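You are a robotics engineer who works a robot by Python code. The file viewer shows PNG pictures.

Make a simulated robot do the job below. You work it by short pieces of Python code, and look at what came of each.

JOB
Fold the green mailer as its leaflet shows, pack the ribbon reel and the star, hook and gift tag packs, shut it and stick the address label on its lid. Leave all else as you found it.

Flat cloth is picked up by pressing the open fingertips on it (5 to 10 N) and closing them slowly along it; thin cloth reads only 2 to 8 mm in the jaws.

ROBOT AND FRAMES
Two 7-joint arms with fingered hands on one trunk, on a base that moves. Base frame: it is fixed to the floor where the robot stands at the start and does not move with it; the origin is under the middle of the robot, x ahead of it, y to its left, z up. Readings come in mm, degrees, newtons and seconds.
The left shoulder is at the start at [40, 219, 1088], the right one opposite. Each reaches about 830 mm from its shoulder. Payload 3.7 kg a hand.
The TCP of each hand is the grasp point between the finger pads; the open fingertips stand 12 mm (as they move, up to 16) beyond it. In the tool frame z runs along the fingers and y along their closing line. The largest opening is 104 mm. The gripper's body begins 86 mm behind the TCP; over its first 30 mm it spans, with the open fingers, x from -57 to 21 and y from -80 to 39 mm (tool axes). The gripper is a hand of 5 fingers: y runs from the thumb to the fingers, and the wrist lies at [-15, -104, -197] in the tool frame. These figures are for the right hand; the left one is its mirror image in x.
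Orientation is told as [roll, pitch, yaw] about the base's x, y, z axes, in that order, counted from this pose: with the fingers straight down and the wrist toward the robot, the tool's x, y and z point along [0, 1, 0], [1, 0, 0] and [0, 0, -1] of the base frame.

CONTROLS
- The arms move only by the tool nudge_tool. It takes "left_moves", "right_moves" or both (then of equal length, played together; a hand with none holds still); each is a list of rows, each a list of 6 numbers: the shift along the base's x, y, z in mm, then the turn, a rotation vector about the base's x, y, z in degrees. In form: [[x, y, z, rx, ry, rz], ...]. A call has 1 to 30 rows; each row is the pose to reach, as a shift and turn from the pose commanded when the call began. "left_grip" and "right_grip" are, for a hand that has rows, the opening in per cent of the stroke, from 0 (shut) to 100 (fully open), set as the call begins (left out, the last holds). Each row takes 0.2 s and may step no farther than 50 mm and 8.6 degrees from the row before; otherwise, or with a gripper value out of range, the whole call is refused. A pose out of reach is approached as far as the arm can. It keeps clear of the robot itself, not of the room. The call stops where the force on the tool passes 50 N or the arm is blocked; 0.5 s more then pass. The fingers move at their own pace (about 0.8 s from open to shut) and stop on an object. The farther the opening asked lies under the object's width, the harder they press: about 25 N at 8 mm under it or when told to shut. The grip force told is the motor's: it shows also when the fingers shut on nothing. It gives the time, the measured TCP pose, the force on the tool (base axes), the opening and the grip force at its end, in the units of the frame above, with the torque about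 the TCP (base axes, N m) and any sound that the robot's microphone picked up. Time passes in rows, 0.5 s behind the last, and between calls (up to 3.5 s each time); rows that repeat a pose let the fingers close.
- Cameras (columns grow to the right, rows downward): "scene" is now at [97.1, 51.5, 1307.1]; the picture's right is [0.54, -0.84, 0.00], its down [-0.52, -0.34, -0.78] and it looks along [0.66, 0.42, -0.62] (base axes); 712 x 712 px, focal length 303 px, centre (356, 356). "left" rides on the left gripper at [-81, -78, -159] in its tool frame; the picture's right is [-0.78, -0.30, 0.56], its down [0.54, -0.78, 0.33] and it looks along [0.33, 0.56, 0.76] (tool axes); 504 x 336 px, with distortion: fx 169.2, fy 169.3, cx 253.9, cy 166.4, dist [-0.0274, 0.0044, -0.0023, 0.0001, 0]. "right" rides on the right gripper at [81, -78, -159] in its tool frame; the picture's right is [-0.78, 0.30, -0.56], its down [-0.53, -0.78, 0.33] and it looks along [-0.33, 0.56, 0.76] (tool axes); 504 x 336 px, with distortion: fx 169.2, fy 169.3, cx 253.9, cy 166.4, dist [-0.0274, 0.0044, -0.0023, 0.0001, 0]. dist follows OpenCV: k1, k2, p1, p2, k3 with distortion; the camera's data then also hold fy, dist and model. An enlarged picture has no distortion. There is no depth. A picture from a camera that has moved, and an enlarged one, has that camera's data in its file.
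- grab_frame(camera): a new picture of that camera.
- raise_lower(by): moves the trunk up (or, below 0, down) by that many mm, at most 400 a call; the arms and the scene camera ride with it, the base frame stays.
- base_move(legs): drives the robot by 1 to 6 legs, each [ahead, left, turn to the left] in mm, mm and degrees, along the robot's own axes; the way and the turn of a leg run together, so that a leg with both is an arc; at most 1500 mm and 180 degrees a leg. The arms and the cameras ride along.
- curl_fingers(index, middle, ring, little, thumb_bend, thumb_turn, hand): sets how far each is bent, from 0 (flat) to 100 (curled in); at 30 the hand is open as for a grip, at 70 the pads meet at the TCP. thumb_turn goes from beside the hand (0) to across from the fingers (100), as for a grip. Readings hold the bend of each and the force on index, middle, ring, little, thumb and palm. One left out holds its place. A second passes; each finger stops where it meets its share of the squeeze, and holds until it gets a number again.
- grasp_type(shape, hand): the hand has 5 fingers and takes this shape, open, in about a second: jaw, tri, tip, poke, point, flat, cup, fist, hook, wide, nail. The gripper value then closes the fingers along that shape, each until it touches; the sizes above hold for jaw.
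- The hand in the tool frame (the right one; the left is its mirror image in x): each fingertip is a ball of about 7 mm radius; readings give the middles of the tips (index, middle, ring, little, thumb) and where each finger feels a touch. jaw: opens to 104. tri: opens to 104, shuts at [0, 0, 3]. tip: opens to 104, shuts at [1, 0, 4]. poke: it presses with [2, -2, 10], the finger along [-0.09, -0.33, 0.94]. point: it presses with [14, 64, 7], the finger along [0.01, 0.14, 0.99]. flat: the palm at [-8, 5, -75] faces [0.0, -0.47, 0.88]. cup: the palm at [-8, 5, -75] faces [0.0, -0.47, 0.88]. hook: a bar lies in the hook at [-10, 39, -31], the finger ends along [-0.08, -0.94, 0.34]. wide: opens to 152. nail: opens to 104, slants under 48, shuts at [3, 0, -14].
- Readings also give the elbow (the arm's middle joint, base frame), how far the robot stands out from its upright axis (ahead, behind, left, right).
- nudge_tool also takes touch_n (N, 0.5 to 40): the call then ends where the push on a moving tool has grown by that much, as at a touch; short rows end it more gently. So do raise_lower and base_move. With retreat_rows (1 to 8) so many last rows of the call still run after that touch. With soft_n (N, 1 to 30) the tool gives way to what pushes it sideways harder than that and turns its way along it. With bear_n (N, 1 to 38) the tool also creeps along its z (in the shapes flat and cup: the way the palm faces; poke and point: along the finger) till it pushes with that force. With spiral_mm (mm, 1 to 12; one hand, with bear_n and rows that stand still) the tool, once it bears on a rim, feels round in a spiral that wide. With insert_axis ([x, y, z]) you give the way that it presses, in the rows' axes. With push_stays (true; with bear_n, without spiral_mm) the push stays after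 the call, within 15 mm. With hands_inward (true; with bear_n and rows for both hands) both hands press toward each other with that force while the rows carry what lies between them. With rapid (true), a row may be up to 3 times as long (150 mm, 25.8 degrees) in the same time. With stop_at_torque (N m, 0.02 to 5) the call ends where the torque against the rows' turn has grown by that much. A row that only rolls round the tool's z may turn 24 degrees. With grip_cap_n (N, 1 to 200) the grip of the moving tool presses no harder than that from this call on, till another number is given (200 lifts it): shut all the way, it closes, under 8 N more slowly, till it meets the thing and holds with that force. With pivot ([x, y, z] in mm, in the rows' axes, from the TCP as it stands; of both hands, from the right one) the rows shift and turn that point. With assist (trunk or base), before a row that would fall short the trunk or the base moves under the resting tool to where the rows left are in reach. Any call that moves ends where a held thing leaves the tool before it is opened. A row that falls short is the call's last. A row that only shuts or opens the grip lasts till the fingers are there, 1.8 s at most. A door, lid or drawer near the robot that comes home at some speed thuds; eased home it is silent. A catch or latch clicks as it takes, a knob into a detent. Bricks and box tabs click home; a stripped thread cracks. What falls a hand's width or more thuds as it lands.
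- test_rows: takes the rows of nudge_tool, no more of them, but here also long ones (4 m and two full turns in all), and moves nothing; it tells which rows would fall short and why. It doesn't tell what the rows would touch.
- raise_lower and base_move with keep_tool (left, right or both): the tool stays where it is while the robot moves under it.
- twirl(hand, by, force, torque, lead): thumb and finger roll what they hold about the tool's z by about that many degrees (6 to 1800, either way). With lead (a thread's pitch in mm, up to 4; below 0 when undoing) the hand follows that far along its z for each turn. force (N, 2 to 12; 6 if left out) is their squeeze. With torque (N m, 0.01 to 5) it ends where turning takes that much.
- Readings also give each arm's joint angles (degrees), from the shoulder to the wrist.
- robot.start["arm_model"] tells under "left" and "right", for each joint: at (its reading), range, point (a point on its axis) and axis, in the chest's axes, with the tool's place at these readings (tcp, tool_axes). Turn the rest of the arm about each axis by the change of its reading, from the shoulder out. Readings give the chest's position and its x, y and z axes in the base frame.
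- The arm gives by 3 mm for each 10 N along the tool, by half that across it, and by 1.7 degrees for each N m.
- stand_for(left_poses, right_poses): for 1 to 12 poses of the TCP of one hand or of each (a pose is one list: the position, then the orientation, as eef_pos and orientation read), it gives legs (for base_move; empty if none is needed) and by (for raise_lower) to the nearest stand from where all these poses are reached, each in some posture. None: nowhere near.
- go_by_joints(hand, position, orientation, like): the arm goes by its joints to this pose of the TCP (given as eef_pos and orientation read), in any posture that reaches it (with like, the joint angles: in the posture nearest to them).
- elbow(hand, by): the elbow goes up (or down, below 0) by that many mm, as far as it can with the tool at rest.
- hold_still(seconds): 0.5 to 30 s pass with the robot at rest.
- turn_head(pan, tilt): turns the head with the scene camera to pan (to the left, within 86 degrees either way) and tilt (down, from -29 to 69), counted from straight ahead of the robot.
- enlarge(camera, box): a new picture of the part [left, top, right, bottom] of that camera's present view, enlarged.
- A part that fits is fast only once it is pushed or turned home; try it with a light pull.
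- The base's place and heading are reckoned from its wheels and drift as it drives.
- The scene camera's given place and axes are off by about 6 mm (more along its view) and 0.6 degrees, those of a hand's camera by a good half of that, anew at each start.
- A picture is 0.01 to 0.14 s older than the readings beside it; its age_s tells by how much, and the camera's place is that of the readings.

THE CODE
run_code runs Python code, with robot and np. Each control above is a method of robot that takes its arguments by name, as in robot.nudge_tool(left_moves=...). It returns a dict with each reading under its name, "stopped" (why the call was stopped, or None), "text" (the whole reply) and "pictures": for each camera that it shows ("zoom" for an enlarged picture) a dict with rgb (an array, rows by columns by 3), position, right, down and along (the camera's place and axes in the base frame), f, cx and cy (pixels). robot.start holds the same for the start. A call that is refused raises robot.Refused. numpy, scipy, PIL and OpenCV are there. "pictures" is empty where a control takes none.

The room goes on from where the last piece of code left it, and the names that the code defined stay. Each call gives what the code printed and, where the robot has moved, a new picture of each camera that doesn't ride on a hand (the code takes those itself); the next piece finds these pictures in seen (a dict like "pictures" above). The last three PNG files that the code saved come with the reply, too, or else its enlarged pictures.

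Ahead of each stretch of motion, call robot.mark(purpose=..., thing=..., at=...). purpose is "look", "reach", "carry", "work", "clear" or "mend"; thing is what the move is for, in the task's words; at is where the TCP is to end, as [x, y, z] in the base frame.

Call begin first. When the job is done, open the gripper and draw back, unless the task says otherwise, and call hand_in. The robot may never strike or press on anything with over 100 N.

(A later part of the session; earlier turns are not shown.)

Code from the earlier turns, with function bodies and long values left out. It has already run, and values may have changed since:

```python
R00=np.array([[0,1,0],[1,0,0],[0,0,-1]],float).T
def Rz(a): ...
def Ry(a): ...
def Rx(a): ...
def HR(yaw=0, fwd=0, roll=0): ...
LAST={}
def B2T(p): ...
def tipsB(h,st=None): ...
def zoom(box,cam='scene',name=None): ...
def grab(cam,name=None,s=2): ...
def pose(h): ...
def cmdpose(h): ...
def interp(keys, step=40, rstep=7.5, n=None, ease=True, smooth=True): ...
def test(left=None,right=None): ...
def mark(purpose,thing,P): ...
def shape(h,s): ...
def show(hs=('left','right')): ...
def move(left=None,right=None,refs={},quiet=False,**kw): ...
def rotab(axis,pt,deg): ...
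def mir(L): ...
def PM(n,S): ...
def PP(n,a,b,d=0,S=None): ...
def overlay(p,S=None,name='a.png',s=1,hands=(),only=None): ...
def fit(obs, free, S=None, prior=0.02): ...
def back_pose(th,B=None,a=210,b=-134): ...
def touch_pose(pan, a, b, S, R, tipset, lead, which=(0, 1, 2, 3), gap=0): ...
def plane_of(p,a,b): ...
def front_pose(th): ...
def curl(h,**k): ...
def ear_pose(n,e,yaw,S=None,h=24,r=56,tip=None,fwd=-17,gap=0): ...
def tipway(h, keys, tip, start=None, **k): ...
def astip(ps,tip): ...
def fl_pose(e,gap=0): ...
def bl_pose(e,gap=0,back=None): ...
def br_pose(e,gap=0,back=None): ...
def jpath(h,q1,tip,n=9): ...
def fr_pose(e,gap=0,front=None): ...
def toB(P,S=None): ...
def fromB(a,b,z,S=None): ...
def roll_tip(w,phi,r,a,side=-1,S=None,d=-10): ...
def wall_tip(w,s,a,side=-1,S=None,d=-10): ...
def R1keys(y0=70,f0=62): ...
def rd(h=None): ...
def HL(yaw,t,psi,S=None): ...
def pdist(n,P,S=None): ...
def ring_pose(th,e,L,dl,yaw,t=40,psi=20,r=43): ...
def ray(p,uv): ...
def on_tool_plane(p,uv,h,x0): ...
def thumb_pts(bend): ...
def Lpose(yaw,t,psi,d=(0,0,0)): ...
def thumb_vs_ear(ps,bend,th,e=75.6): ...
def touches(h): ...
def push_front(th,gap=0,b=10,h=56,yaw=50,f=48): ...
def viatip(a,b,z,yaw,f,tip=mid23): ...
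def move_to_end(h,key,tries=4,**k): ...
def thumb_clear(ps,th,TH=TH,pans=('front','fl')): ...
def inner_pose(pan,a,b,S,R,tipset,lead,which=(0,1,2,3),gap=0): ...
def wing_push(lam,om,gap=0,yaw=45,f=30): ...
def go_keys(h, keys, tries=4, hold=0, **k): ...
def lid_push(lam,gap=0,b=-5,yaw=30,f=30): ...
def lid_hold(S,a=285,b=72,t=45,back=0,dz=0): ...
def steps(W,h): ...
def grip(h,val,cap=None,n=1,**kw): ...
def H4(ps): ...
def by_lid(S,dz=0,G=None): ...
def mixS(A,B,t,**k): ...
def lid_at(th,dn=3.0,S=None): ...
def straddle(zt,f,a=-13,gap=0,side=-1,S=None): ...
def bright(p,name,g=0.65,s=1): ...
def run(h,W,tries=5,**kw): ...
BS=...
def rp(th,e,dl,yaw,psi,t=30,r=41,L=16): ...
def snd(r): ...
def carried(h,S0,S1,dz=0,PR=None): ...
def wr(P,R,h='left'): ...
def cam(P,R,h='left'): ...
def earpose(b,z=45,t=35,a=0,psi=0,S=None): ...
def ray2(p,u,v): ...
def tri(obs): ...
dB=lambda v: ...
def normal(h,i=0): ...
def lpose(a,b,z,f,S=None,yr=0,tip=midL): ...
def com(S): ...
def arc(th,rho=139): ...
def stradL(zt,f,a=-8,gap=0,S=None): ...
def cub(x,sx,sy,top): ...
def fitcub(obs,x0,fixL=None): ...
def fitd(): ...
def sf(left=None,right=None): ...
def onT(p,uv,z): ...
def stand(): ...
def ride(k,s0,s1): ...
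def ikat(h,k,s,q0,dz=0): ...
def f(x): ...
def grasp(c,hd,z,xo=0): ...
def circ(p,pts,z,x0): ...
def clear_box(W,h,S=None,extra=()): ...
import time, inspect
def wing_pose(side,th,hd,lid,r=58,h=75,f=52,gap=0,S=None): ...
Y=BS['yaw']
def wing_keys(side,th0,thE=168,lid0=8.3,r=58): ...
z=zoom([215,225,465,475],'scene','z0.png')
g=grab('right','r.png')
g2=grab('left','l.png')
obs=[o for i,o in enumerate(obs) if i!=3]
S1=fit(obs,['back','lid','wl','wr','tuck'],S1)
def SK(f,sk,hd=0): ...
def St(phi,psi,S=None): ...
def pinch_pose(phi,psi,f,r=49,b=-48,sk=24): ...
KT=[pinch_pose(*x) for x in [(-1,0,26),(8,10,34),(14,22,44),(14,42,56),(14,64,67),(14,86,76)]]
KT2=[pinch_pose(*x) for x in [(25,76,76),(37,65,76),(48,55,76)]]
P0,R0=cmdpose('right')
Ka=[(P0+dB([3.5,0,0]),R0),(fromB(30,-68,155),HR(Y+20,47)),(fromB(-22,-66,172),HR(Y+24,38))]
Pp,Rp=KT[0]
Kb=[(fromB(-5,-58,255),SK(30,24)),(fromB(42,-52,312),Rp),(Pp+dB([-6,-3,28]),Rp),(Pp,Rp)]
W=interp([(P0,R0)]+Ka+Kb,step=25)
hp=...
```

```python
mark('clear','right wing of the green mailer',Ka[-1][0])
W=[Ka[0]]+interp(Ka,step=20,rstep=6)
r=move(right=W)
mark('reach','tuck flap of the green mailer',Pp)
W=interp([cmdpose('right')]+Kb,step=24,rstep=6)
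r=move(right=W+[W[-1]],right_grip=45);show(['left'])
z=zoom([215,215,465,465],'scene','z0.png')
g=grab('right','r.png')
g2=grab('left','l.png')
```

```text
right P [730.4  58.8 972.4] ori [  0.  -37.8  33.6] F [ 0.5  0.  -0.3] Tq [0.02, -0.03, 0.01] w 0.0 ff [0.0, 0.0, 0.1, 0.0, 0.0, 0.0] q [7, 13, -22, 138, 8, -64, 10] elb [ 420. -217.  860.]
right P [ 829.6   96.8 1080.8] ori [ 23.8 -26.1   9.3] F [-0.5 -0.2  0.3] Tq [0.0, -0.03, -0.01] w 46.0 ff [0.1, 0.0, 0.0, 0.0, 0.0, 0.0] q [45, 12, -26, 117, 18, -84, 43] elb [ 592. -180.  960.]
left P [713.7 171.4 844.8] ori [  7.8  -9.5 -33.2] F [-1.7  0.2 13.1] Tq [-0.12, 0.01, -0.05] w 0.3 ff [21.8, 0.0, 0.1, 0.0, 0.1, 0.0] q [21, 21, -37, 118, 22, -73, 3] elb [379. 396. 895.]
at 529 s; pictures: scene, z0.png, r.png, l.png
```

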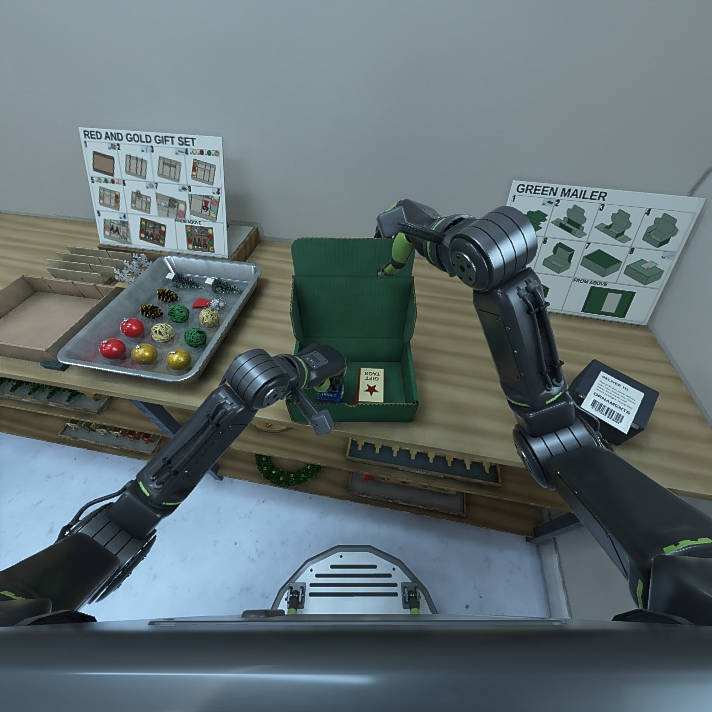

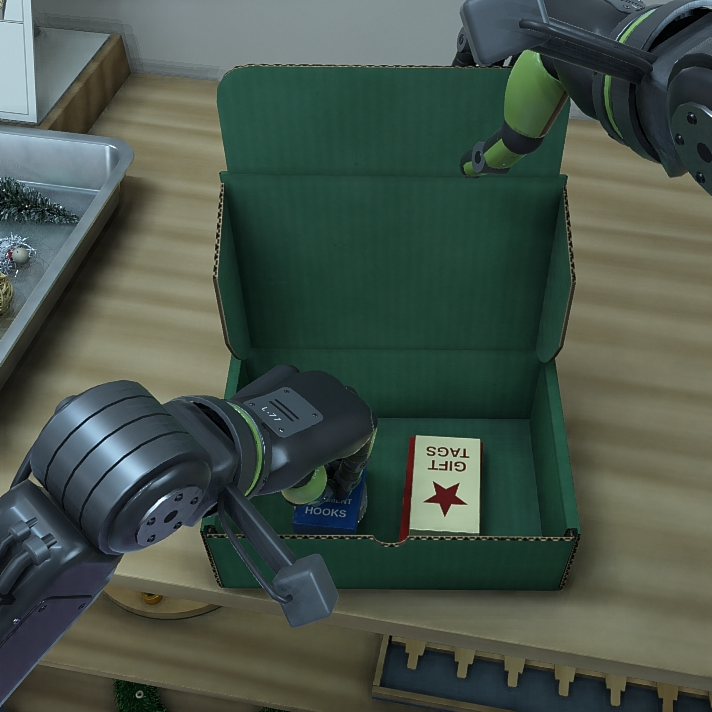

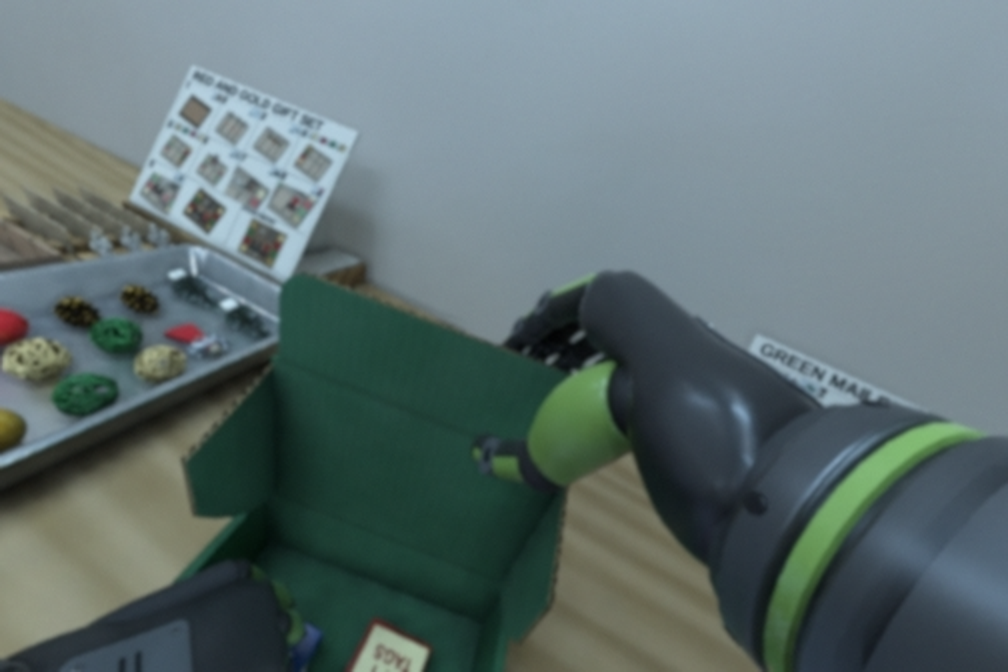

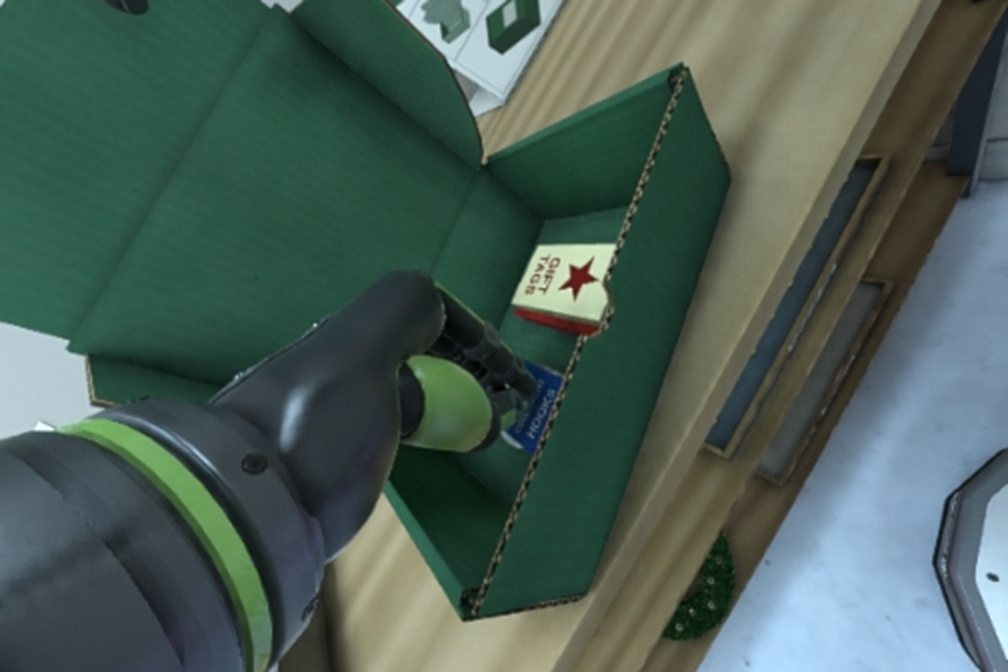

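```python
obs=[(z,'lid',305,109.5,(220,172)),(z,'lid',305,-109.5,(567,175)),(z,'wr',275,-177.5,(574,279)),(z,'wl',275,177.5,(215,275)),
     (g2,'lid',305,109.5,(67/2,349/2)),(g2,'wl',275,177.5,(91/2,404/2)),(z,'tuck',376,0,(394,66)),(g,'wl',275,177.5,(184/2,462/2)),(g,'wl',220,177.5,(192/2,514/2)),(g,'lid',305,109.5,(270/2,360/2)),(g,'wr',275,-177.5,(553/2,600/2))]
S1=dict(BS)
S1=fit(obs,['back','lid','wl','wr','tuck'],S1)
overlay(z,S1,'a.png',only=('lid','wl','wr','tuck','back'));overlay(g,S1,'c.png',s=2,only=('lid','wl','wr','tuck','back'))
print(np.round(toB(PP('tuck',354,-48,-1.5,S1)),1),np.round(toB(pose('right')[0]+pose('right')[1]@[0,0,3.5]),1))
```

```text
{'back': 82.4, 'lid': 3.8, 'wl': 89.0, 'wr': 87.7, 'tuck': -1.8} res [ 1.1  2.5 -2.7  1.4 -0.4  0.1 -1.7  2.4  0.4 -0.7 -1.9 -1.4 -1.  -0.   1.  -1.9  2.6  0.9  2.7 -1.   0.9 -0.2]
[102.1 -48.  273.8] [ 85.3 -45.6 274.6]
at 529 s; pictures: a.png, c.png
```

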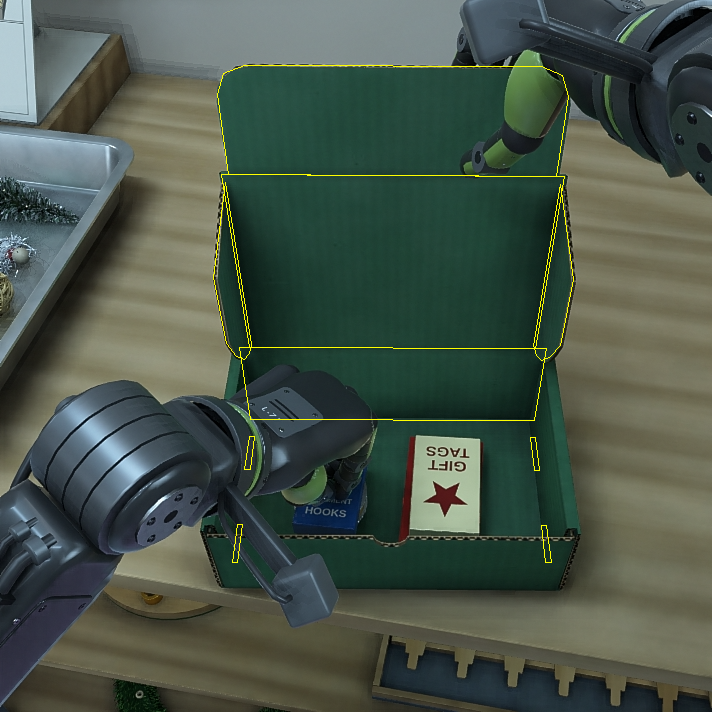

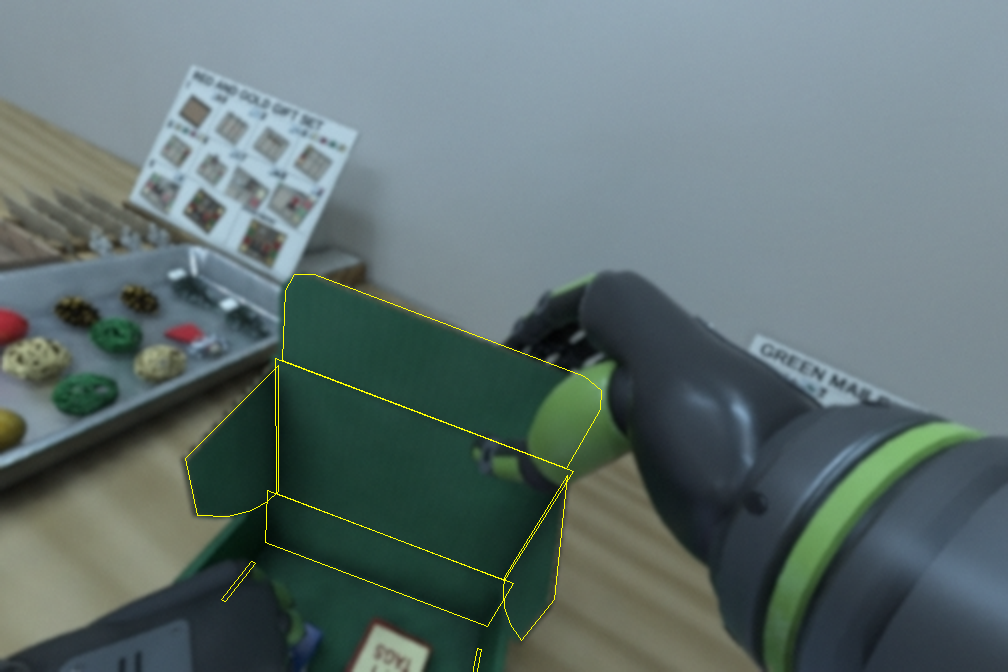

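```python
BS.update(back=83.5,wr=88.0,lid=3.0)
mark('work','tuck flap of the green mailer',KT[-1][0])
P,R=cmdpose('right')
r=move(right=[(P+dB([2,0,-1]),R),(P+dB([3,0,-2]),R),(P+dB([3,0,-2]),R),(P+dB([3,0,-2]),R)],right_grip=0,grip_cap_n=12)
touches('right')
KT=[pinch_pose(*x,r=48) for x in [(7,10,34),(13,22,44),(14,42,56),(14,64,67),(14,86,76)]]
if LAST['right_gripper_width']>1.0:
    W=interp([cmdpose('right')]+KT[:3],step=12,rstep=4)
    r=run('right',W);touches('right');show(['left'])
z=zoom([215,215,465,465],'scene','z0.png')
g=grab('right','r.png')
g2=grab('left','l.png')
```

```text
right P [ 834.4   94.3 1078.9] ori [ 23.8 -26.1   9.3] F [-0.1 -0.4 -0.7] Tq [-0.01, -0.01, 0.0] w 18.8 ff [0.0, 0.0, 0.1, 0.0, 0.0, 0.1] q [45, 12, -26, 116, 18, -83, 43] elb [ 590. -178.  958.]
[] [0.0, 0.0, 0.1, 0.0, 0.0, 0.1] [64.0, 63.0, 66.0, 64.0, 62.0, 100.0] [-0.3, -18.0, 3.4]
right P [ 750.1   82.  1057.8] ori [ 23.6 -56.4  10.2] F [-2.  -1.1  8.1] Tq [-0.12, 0.09, 0.08] w 0.0 ff [10.3, 1.3, 2.8, 1.8, 14.0, 0.1] q [15, 20, -32, 136, -15, -49, 47] elb [ 460. -241.  878.]
['right_touch: [[8.0, 2.0, 3.5], [-9.3, 0.3, 1.2], [-27.5, -2.1, -1.2], [-42.5, -0.6, -13.0], [0.2, -2.7, 3.9]]'] [10.3, 1.3, 2.8, 1.8, 14.0, 0.1] [69.0, 71.0, 71.0, 71.0, 69.0, 100.0] [0.7, -7.5, 2.0]
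left P [713.1 171.3 844.8] ori [  8.   -9.7 -33.2] F [ 1.5  1.4 12.3] Tq [-0.11, -0.03, 0.01] w 0.3 ff [21.9, 0.1, 0.0, 0.0, 0.0, 0.0] q [21, 21, -37, 118, 22, -73, 3] elb [384. 394. 894.]
at 533 s; pictures: scene, z0.png, r.png, l.png
```

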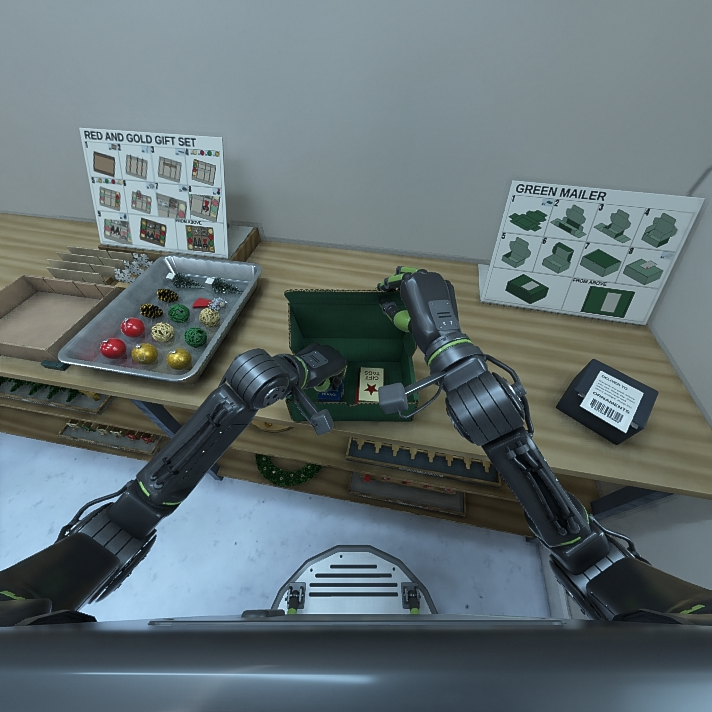

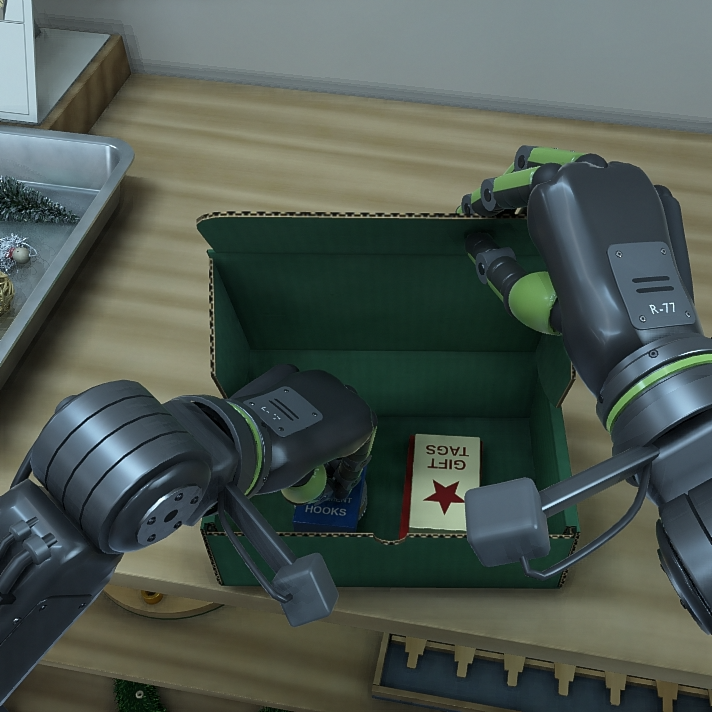

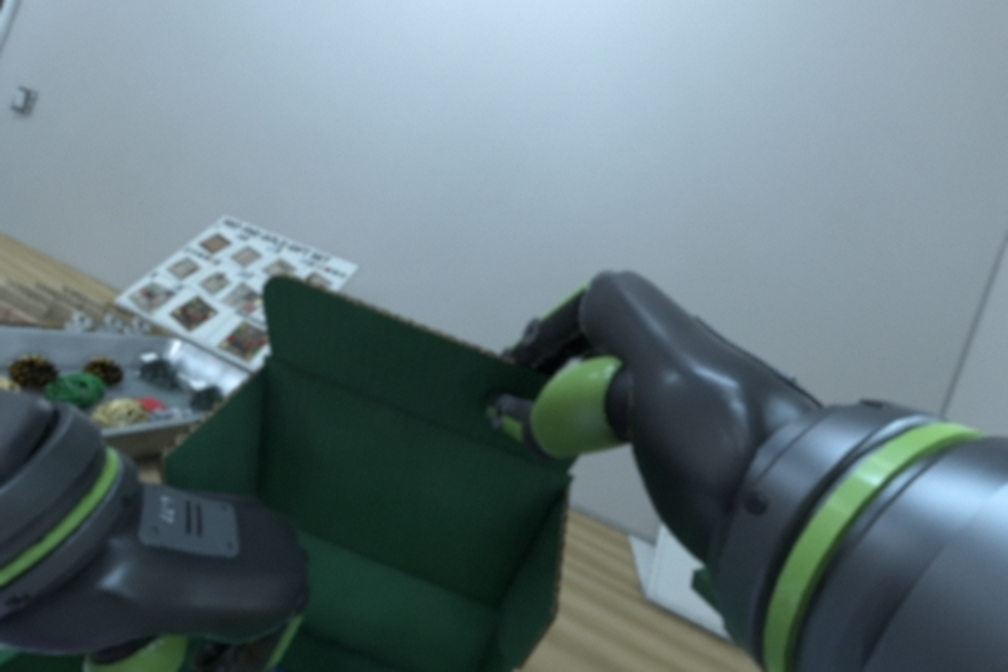

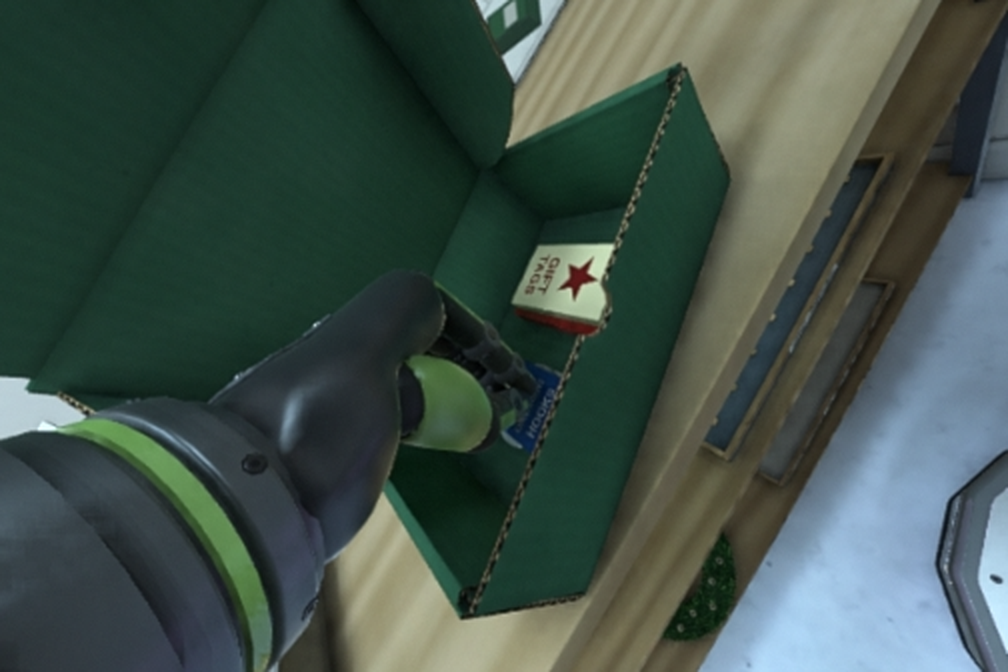

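```python
obs=[(z,'lid',305,109.5,(208,251)),(z,'wl',275,177.5,(213,370)),(z,'wr',275,-177.5,(574,372)),(z,'tuck',376,0,(394,214)),(z,'tuck',371,99,(199,218)),
     (g2,'lid',305,109.5,(27/2,388/2)),(g,'wl',275,177.5,(165/2,452/2)),(g,'lid',305,109.5,(267/2,358/2)),(g,'lid',305,-109.5,(571/2,476/2)),(g,'wr',275,-177.5,(556/2,615/2)),(g,'tuck',371,99,(267/2,280/2))]
S1=St(14,40)
S1=fit(obs,['back','lid','wl','wr','tuck'],S1)
overlay(z,S1,'a.png',only=('lid','wl','wr','tuck','back'));overlay(g,S1,'c.png',s=2,only=('lid','wl','wr','tuck','back'))
P,R=pose('right')
def inpan(n,P,S): return np.round((np.linalg.inv(PM(n,S))@np.r_[P,1])[:3],1)
print(inpan('tuck',P+R@[0,0,3.5],S1),S1['back']+S1['lid']-90)
```

```text
{'back': 83.0, 'lid': 27.7, 'wl': 88.9, 'wr': 87.4, 'tuck': 13.6} res [ 1.8  0.  -0.9  2.4 -0.1  1.7 -2.4  1.7  4.  -0.4 -0.8 -0.3  1.5  0.9  1.3 -0.4  1.2 -0.5  1.3 -3.   3.3 -0.9]
[351.2 -47.1   0.6] 20.68613609146888
at 533 s; pictures: a.png, c.png
```

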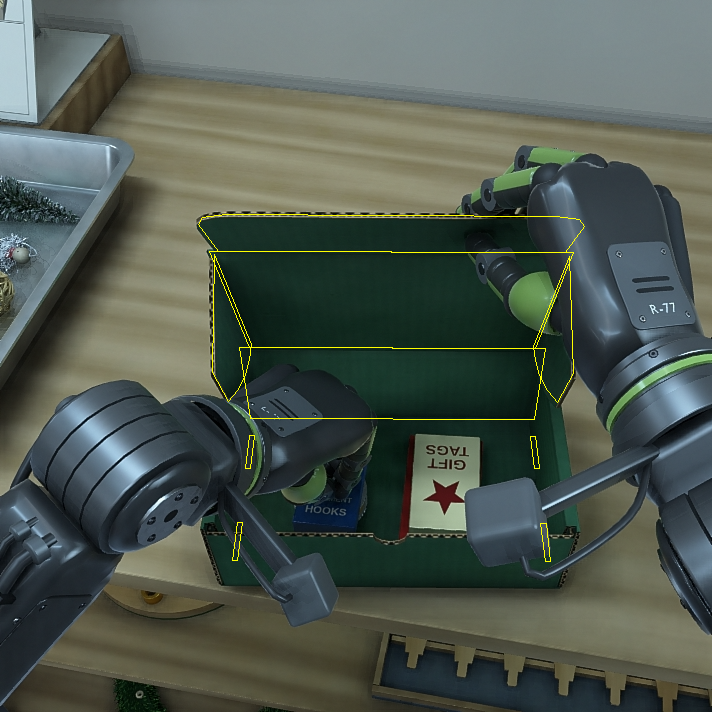

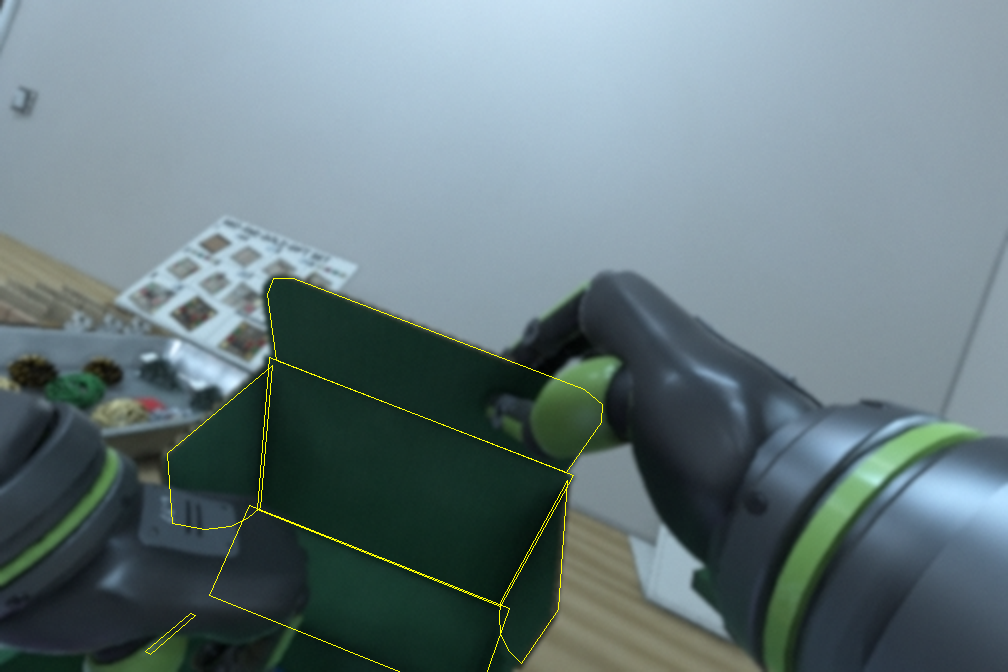

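```python
BS.update(back=83.0)
KT=[pinch_pose(*x,r=46,b=-47) for x in [(14,52,64),(13,68,71)]]
for P,R in KT: print(np.round(toB(P)))
W=interp([cmdpose('right')]+KT,step=5,rstep=3,ease=False)
r=run('right',W,grip_cap_n=22,right_grip=0,touch_n=12);touches('right');show(['left'])
z=zoom([215,215,465,465],'scene','z0.png')
g=grab('right','r.png')
g2=grab('left','l.png')
```

```text
[  5. -48. 241.]
[  4. -48. 230.]
right P [ 748.7   81.  1037.2] ori [ 23.4 -71.3  10.1] F [-2.4 -3.3  9.2] Tq [-0.17, -0.12, -0.13] w 0.0 ff [16.3, 4.2, 6.4, 3.2, 22.3, 0.1] q [0, 13, -26, 128, -36, -18, 51] elb [ 379. -223.  858.]
['right_touch: [[13.0, 0.5, 4.8], [-10.4, -0.2, 2.7], [-26.5, 0.7, 2.0], [-41.8, 0.2, -12.4], [2.8, -2.9, 1.9]]'] [16.3, 4.2, 6.4, 3.2, 22.3, 0.1] [70.0, 71.0, 70.0, 71.0, 70.0, 100.0] [2.2, -7.1, 2.7]
left P [712.9 171.  844.8] ori [  8.1 -10.  -33.2] F [-0.9  1.  14.6] Tq [-0.15, -0.02, 0.01] w 0.3 ff [22.9, 0.0, 0.0, 0.1, 0.0, 0.1] q [21, 22, -37, 118, 22, -73, 3] elb [382. 396. 893.]
at 535 s; pictures: scene, z0.png, r.png, l.png
```

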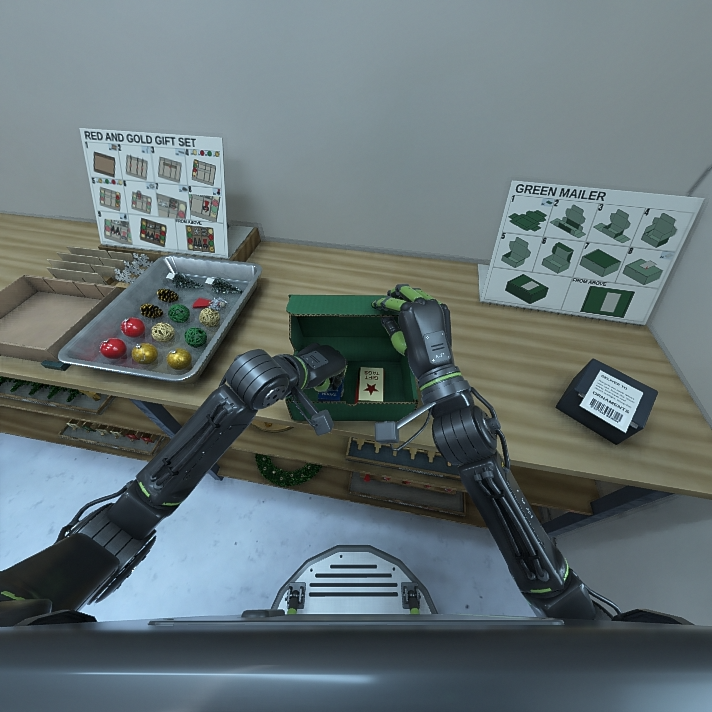

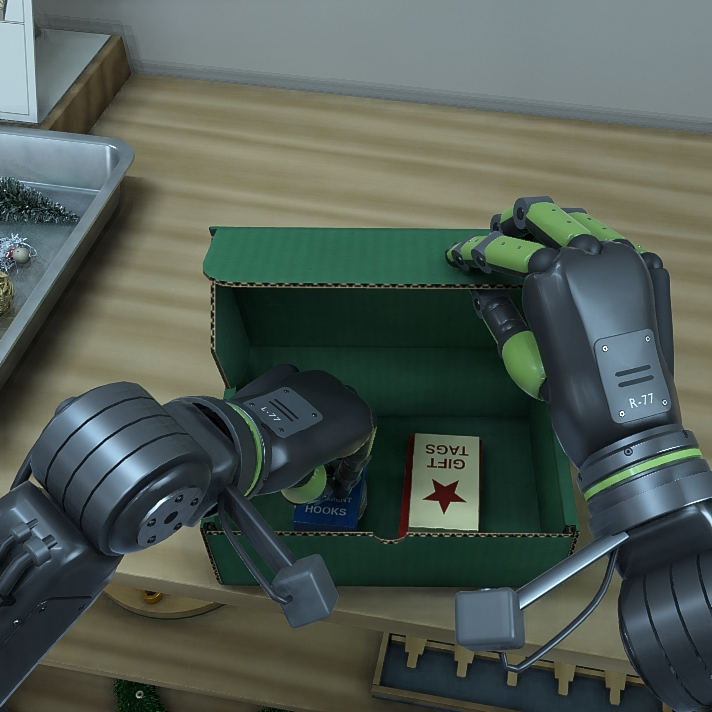

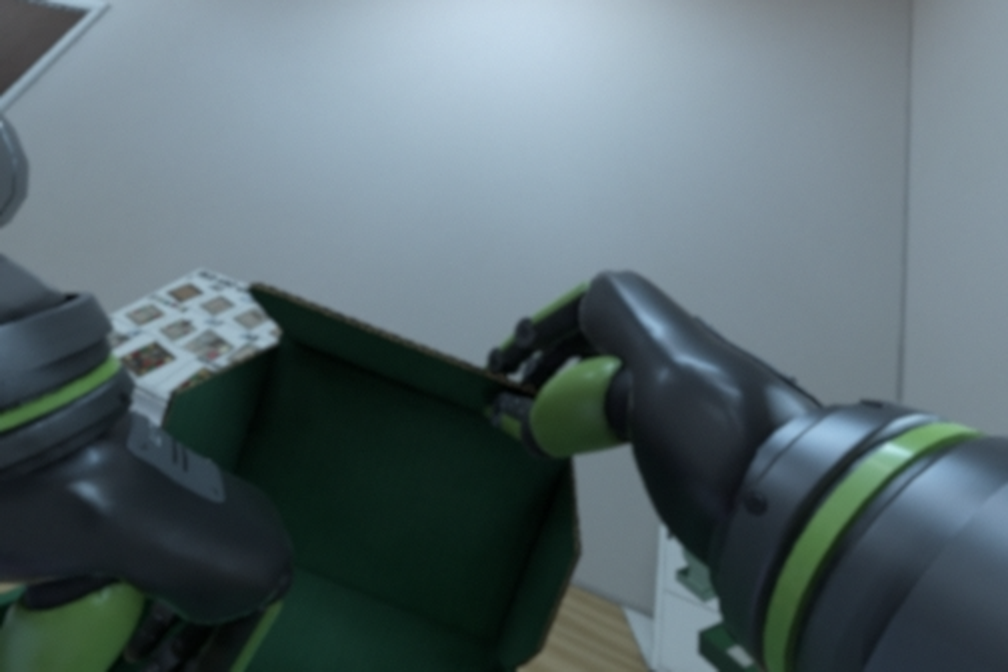

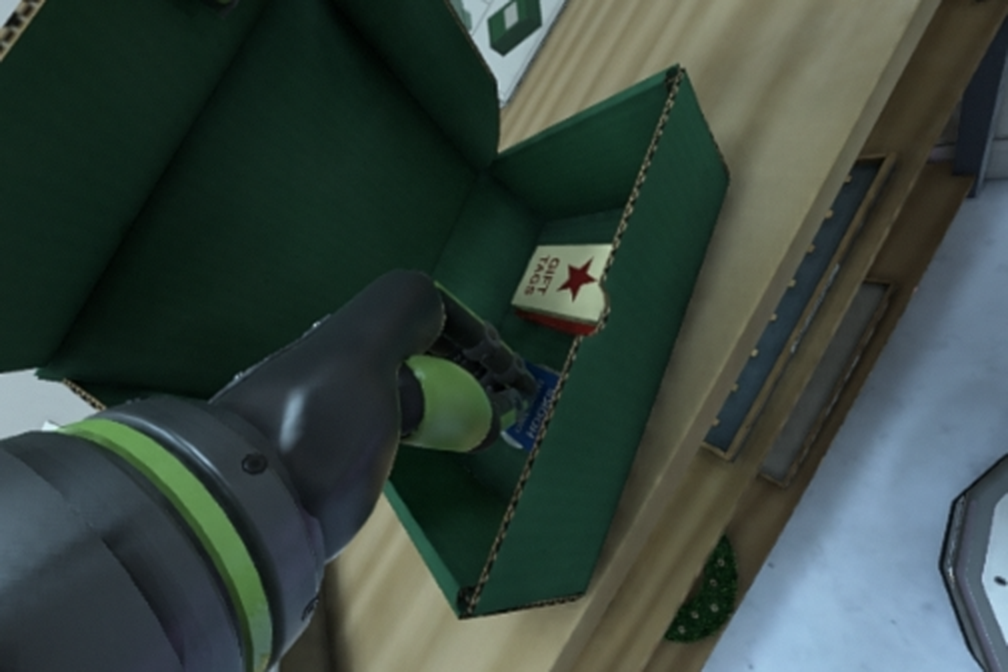

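```python
obs=[(z,'lid',305,109.5,(209,227),-3),(z,'wl',275,177.5,(213,352)),(z,'tuck',376,0,(394,285)),(z,'tuck',371,99,(205,274)),
     (g2,'lid',305,109.5,(37/2,376/2)),(g,'wl',275,177.5,(172/2,394/2)),(g,'lid',305,109.5,(278/2,342/2)),(g,'wr',275,-177.5,(579/2,550/2)),(g,'tuck',371,99,(253/2,285/2)),(g2,'back',154,-109.5,(482/2,168/2))]
S1=St(14,60)
S1=fit(obs,['back','lid','wl','wr','tuck'],S1)
overlay(z,S1,'a.png',only=('lid','wl','wr','tuck','back'));overlay(g,S1,'c.png',s=2,only=('lid','wl','wr','tuck','back'))
P,R=pose('right')
print(inpan('tuck',P+R@[0,0,3.5],S1),S1['back']+S1['lid']-90)
print([inpan('tuck',B2T(t),S1) for t in tipsB('right')])
```

```text
{'back': 83.4, 'lid': 22.2, 'wl': 89.7, 'wr': 89.3, 'tuck': 56.5} res [ 2.6  1.  -0.3  0.4 -3.  -2.9  3.9  3.5  0.5  1.2  1.1 -1.3  1.5 -3.9  0.1 -0.2 -0.2 -2.4 -1.7  3.1]
[348.1 -47.8  -1.2] 15.62029006433636
[array([353.1, -36.4,  -5.2]), array([344.8, -58.3,  -5.5]), array([338.9, -73.4,  -5.9]), array([346.2, -91.7,  -5.8]), array([349.8, -46.1,   5.8])]
at 535 s; pictures: a.png, c.png
```

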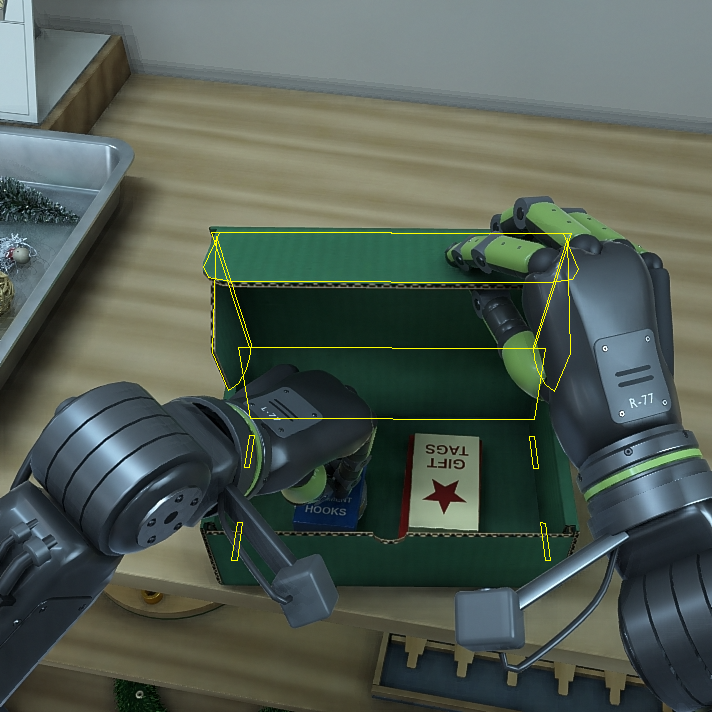

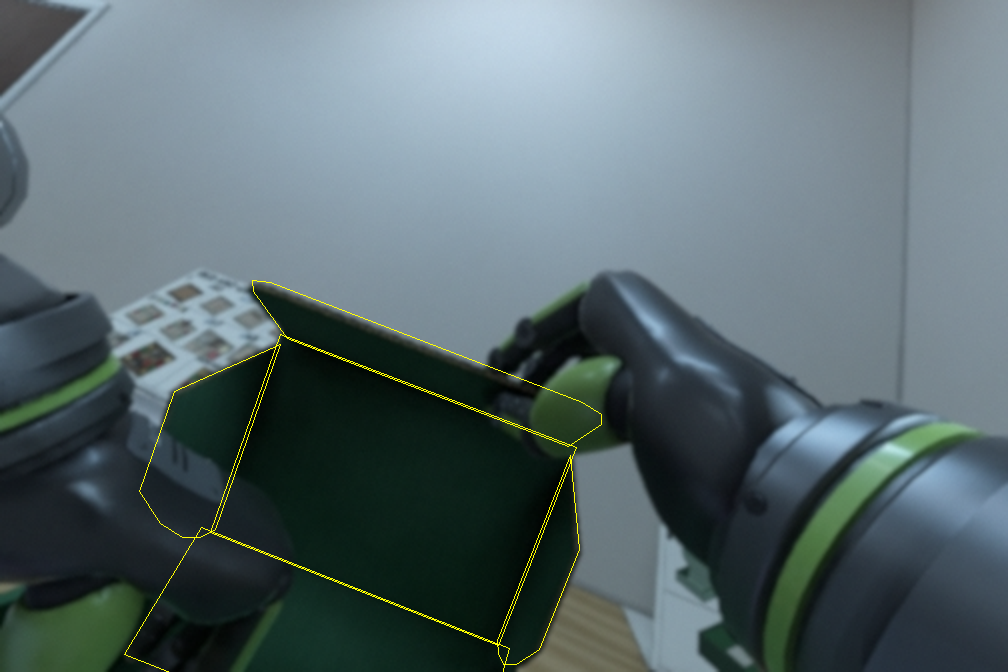

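```python
BS.update(back=83.3,wl=89.0,wr=88.5)
KT=[pinch_pose(*x,r=42,b=-48) for x in [(15,76,72),(15,93,73)]]
for P,R in KT: print(np.round(toB(P)))
W=interp([cmdpose('right')]+KT,step=5,rstep=3,ease=False)
r=run('right',W,grip_cap_n=8,right_grip=0,touch_n=10);touches('right');show(['left'])
z=zoom([215,215,465,465],'scene','z0.png')
g=grab('right','r.png')
g2=grab('left','l.png')
```

```text
[  2. -49. 221.]
[  4. -49. 208.]
NOTE: ["stopped in row 5 (right hand): the force on the tool changed by as much as was asked; the commanded pose now lies on the row's line, as far along as the tool got"]
right P [ 747.    81.5 1023.4] ori [ 21.  -74.9  12.5] F [-1.6 -2.1  6.6] Tq [-0.23, -0.15, -0.08] w 0.8 ff [4.9, 2.0, 3.2, 4.4, 8.0, 0.0] q [-4, 8, -23, 125, -40, -7, 51] elb [ 352. -201.  851.]
['right_touch: [[5.9, 1.5, 4.5], [-10.8, 3.1, 4.9], [-29.3, 4.2, 3.8], [-42.6, 1.4, -9.5], [1.0, -3.1, 0.4]]'] [4.9, 2.0, 3.2, 4.4, 8.0, 0.0] [70.0, 70.0, 68.0, 71.0, 69.0, 100.0] [0.3, -8.2, 2.7]
left P [712.8 171.  844.8] ori [  8.1 -10.  -33.2] F [ 0.3  0.2 14.9] Tq [-0.13, -0.01, -0.01] w 0.3 ff [23.0, 0.0, 0.0, 0.0, 0.0, 0.1] q [21, 22, -37, 118, 22, -73, 3] elb [382. 396. 893.]
at 537 s; pictures: scene, z0.png, r.png, l.png
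```

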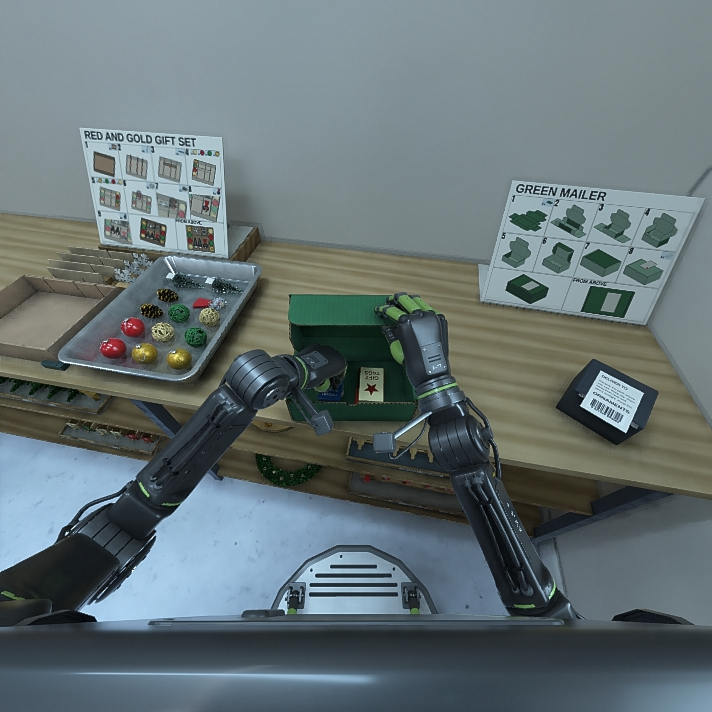

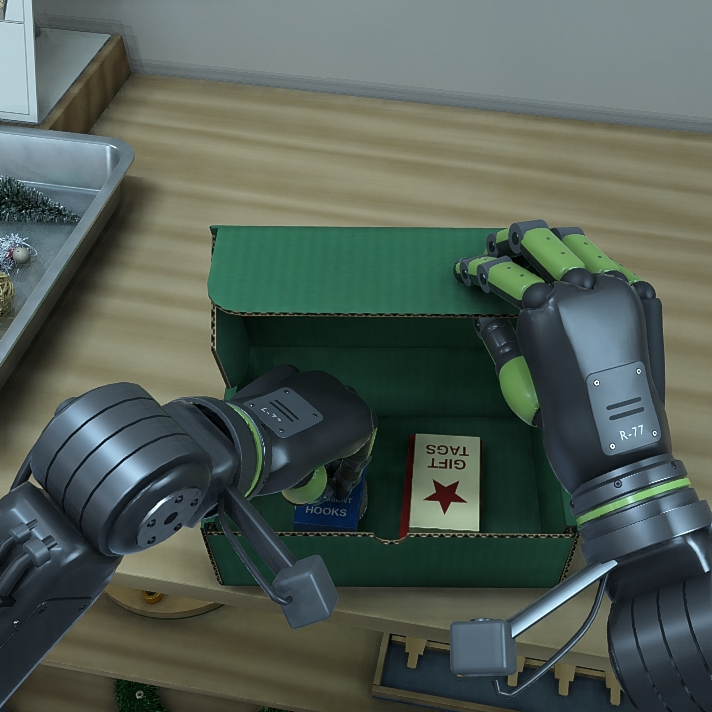

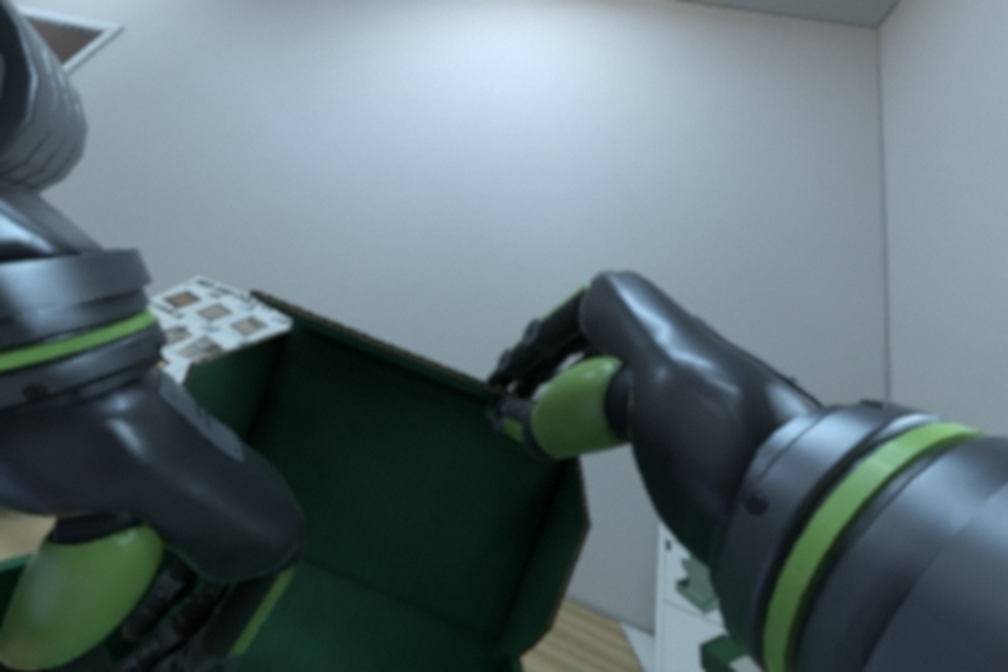

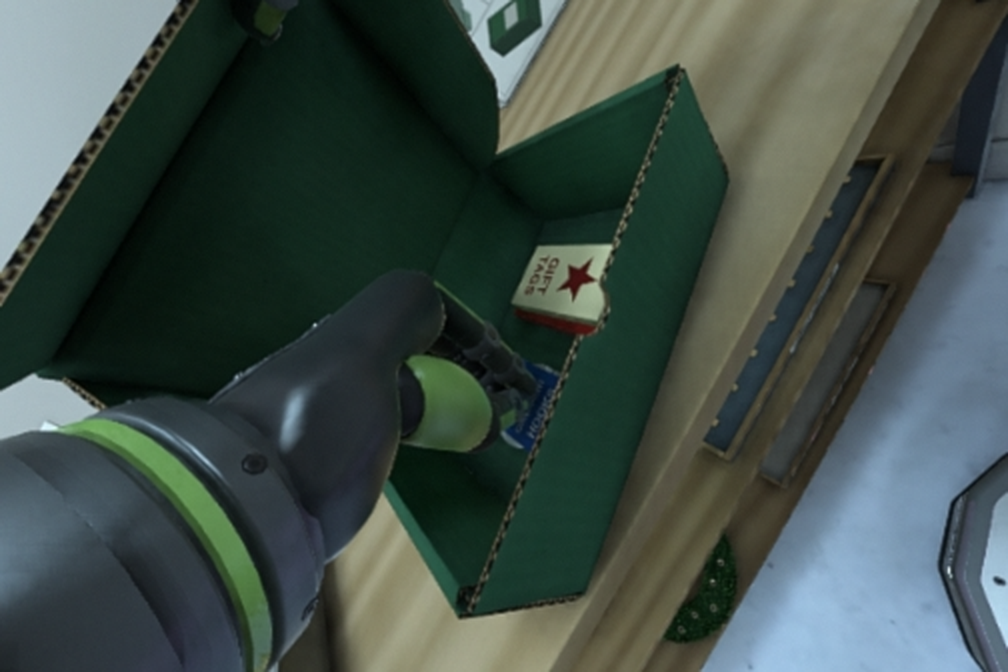

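```python
Kx=[pinch_pose(12,60,62,r=46,b=-46,sk=22),pinch_pose(6,44,46,r=62,b=-38,sk=20),pinch_pose(2,35,30,r=104,b=-22,sk=16)]
for P,R in Kx: print(np.round(toB(P)))
W=interp([cmdpose('right')]+Kx,step=16,rstep=5)
test(right=W)
mark('clear','tuck flap of the green mailer',Kx[-1][0])
r=run('right',W,right_grip=32)
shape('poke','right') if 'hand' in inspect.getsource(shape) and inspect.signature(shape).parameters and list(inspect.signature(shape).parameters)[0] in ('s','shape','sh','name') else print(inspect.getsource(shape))
P,R=pose('right');print([np.round(R.T@(B2T(t)-P)) for t in tipsB('right')]);show(['left'])
z=zoom([215,215,465,465],'scene','z0.png')
g=grab('right','r.png')
g2=grab('left','l.png')
```

```text
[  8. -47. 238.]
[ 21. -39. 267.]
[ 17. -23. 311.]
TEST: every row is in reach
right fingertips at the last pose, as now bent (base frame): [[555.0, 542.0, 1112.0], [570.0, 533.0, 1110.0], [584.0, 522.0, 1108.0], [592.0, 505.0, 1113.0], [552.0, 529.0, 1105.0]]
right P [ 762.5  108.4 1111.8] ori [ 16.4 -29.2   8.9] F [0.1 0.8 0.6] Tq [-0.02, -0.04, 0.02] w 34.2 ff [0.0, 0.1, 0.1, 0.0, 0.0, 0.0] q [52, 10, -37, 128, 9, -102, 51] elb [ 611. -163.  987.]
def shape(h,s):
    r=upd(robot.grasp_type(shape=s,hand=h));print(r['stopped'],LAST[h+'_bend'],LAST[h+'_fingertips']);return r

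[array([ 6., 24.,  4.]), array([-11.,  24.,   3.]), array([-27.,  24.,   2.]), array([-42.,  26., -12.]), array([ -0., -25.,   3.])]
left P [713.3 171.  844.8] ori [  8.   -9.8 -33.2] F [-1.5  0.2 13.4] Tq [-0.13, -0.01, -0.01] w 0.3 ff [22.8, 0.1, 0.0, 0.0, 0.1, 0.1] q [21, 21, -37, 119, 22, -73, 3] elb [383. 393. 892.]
at 539 s; pictures: scene, z0.png, r.png, l.png
```

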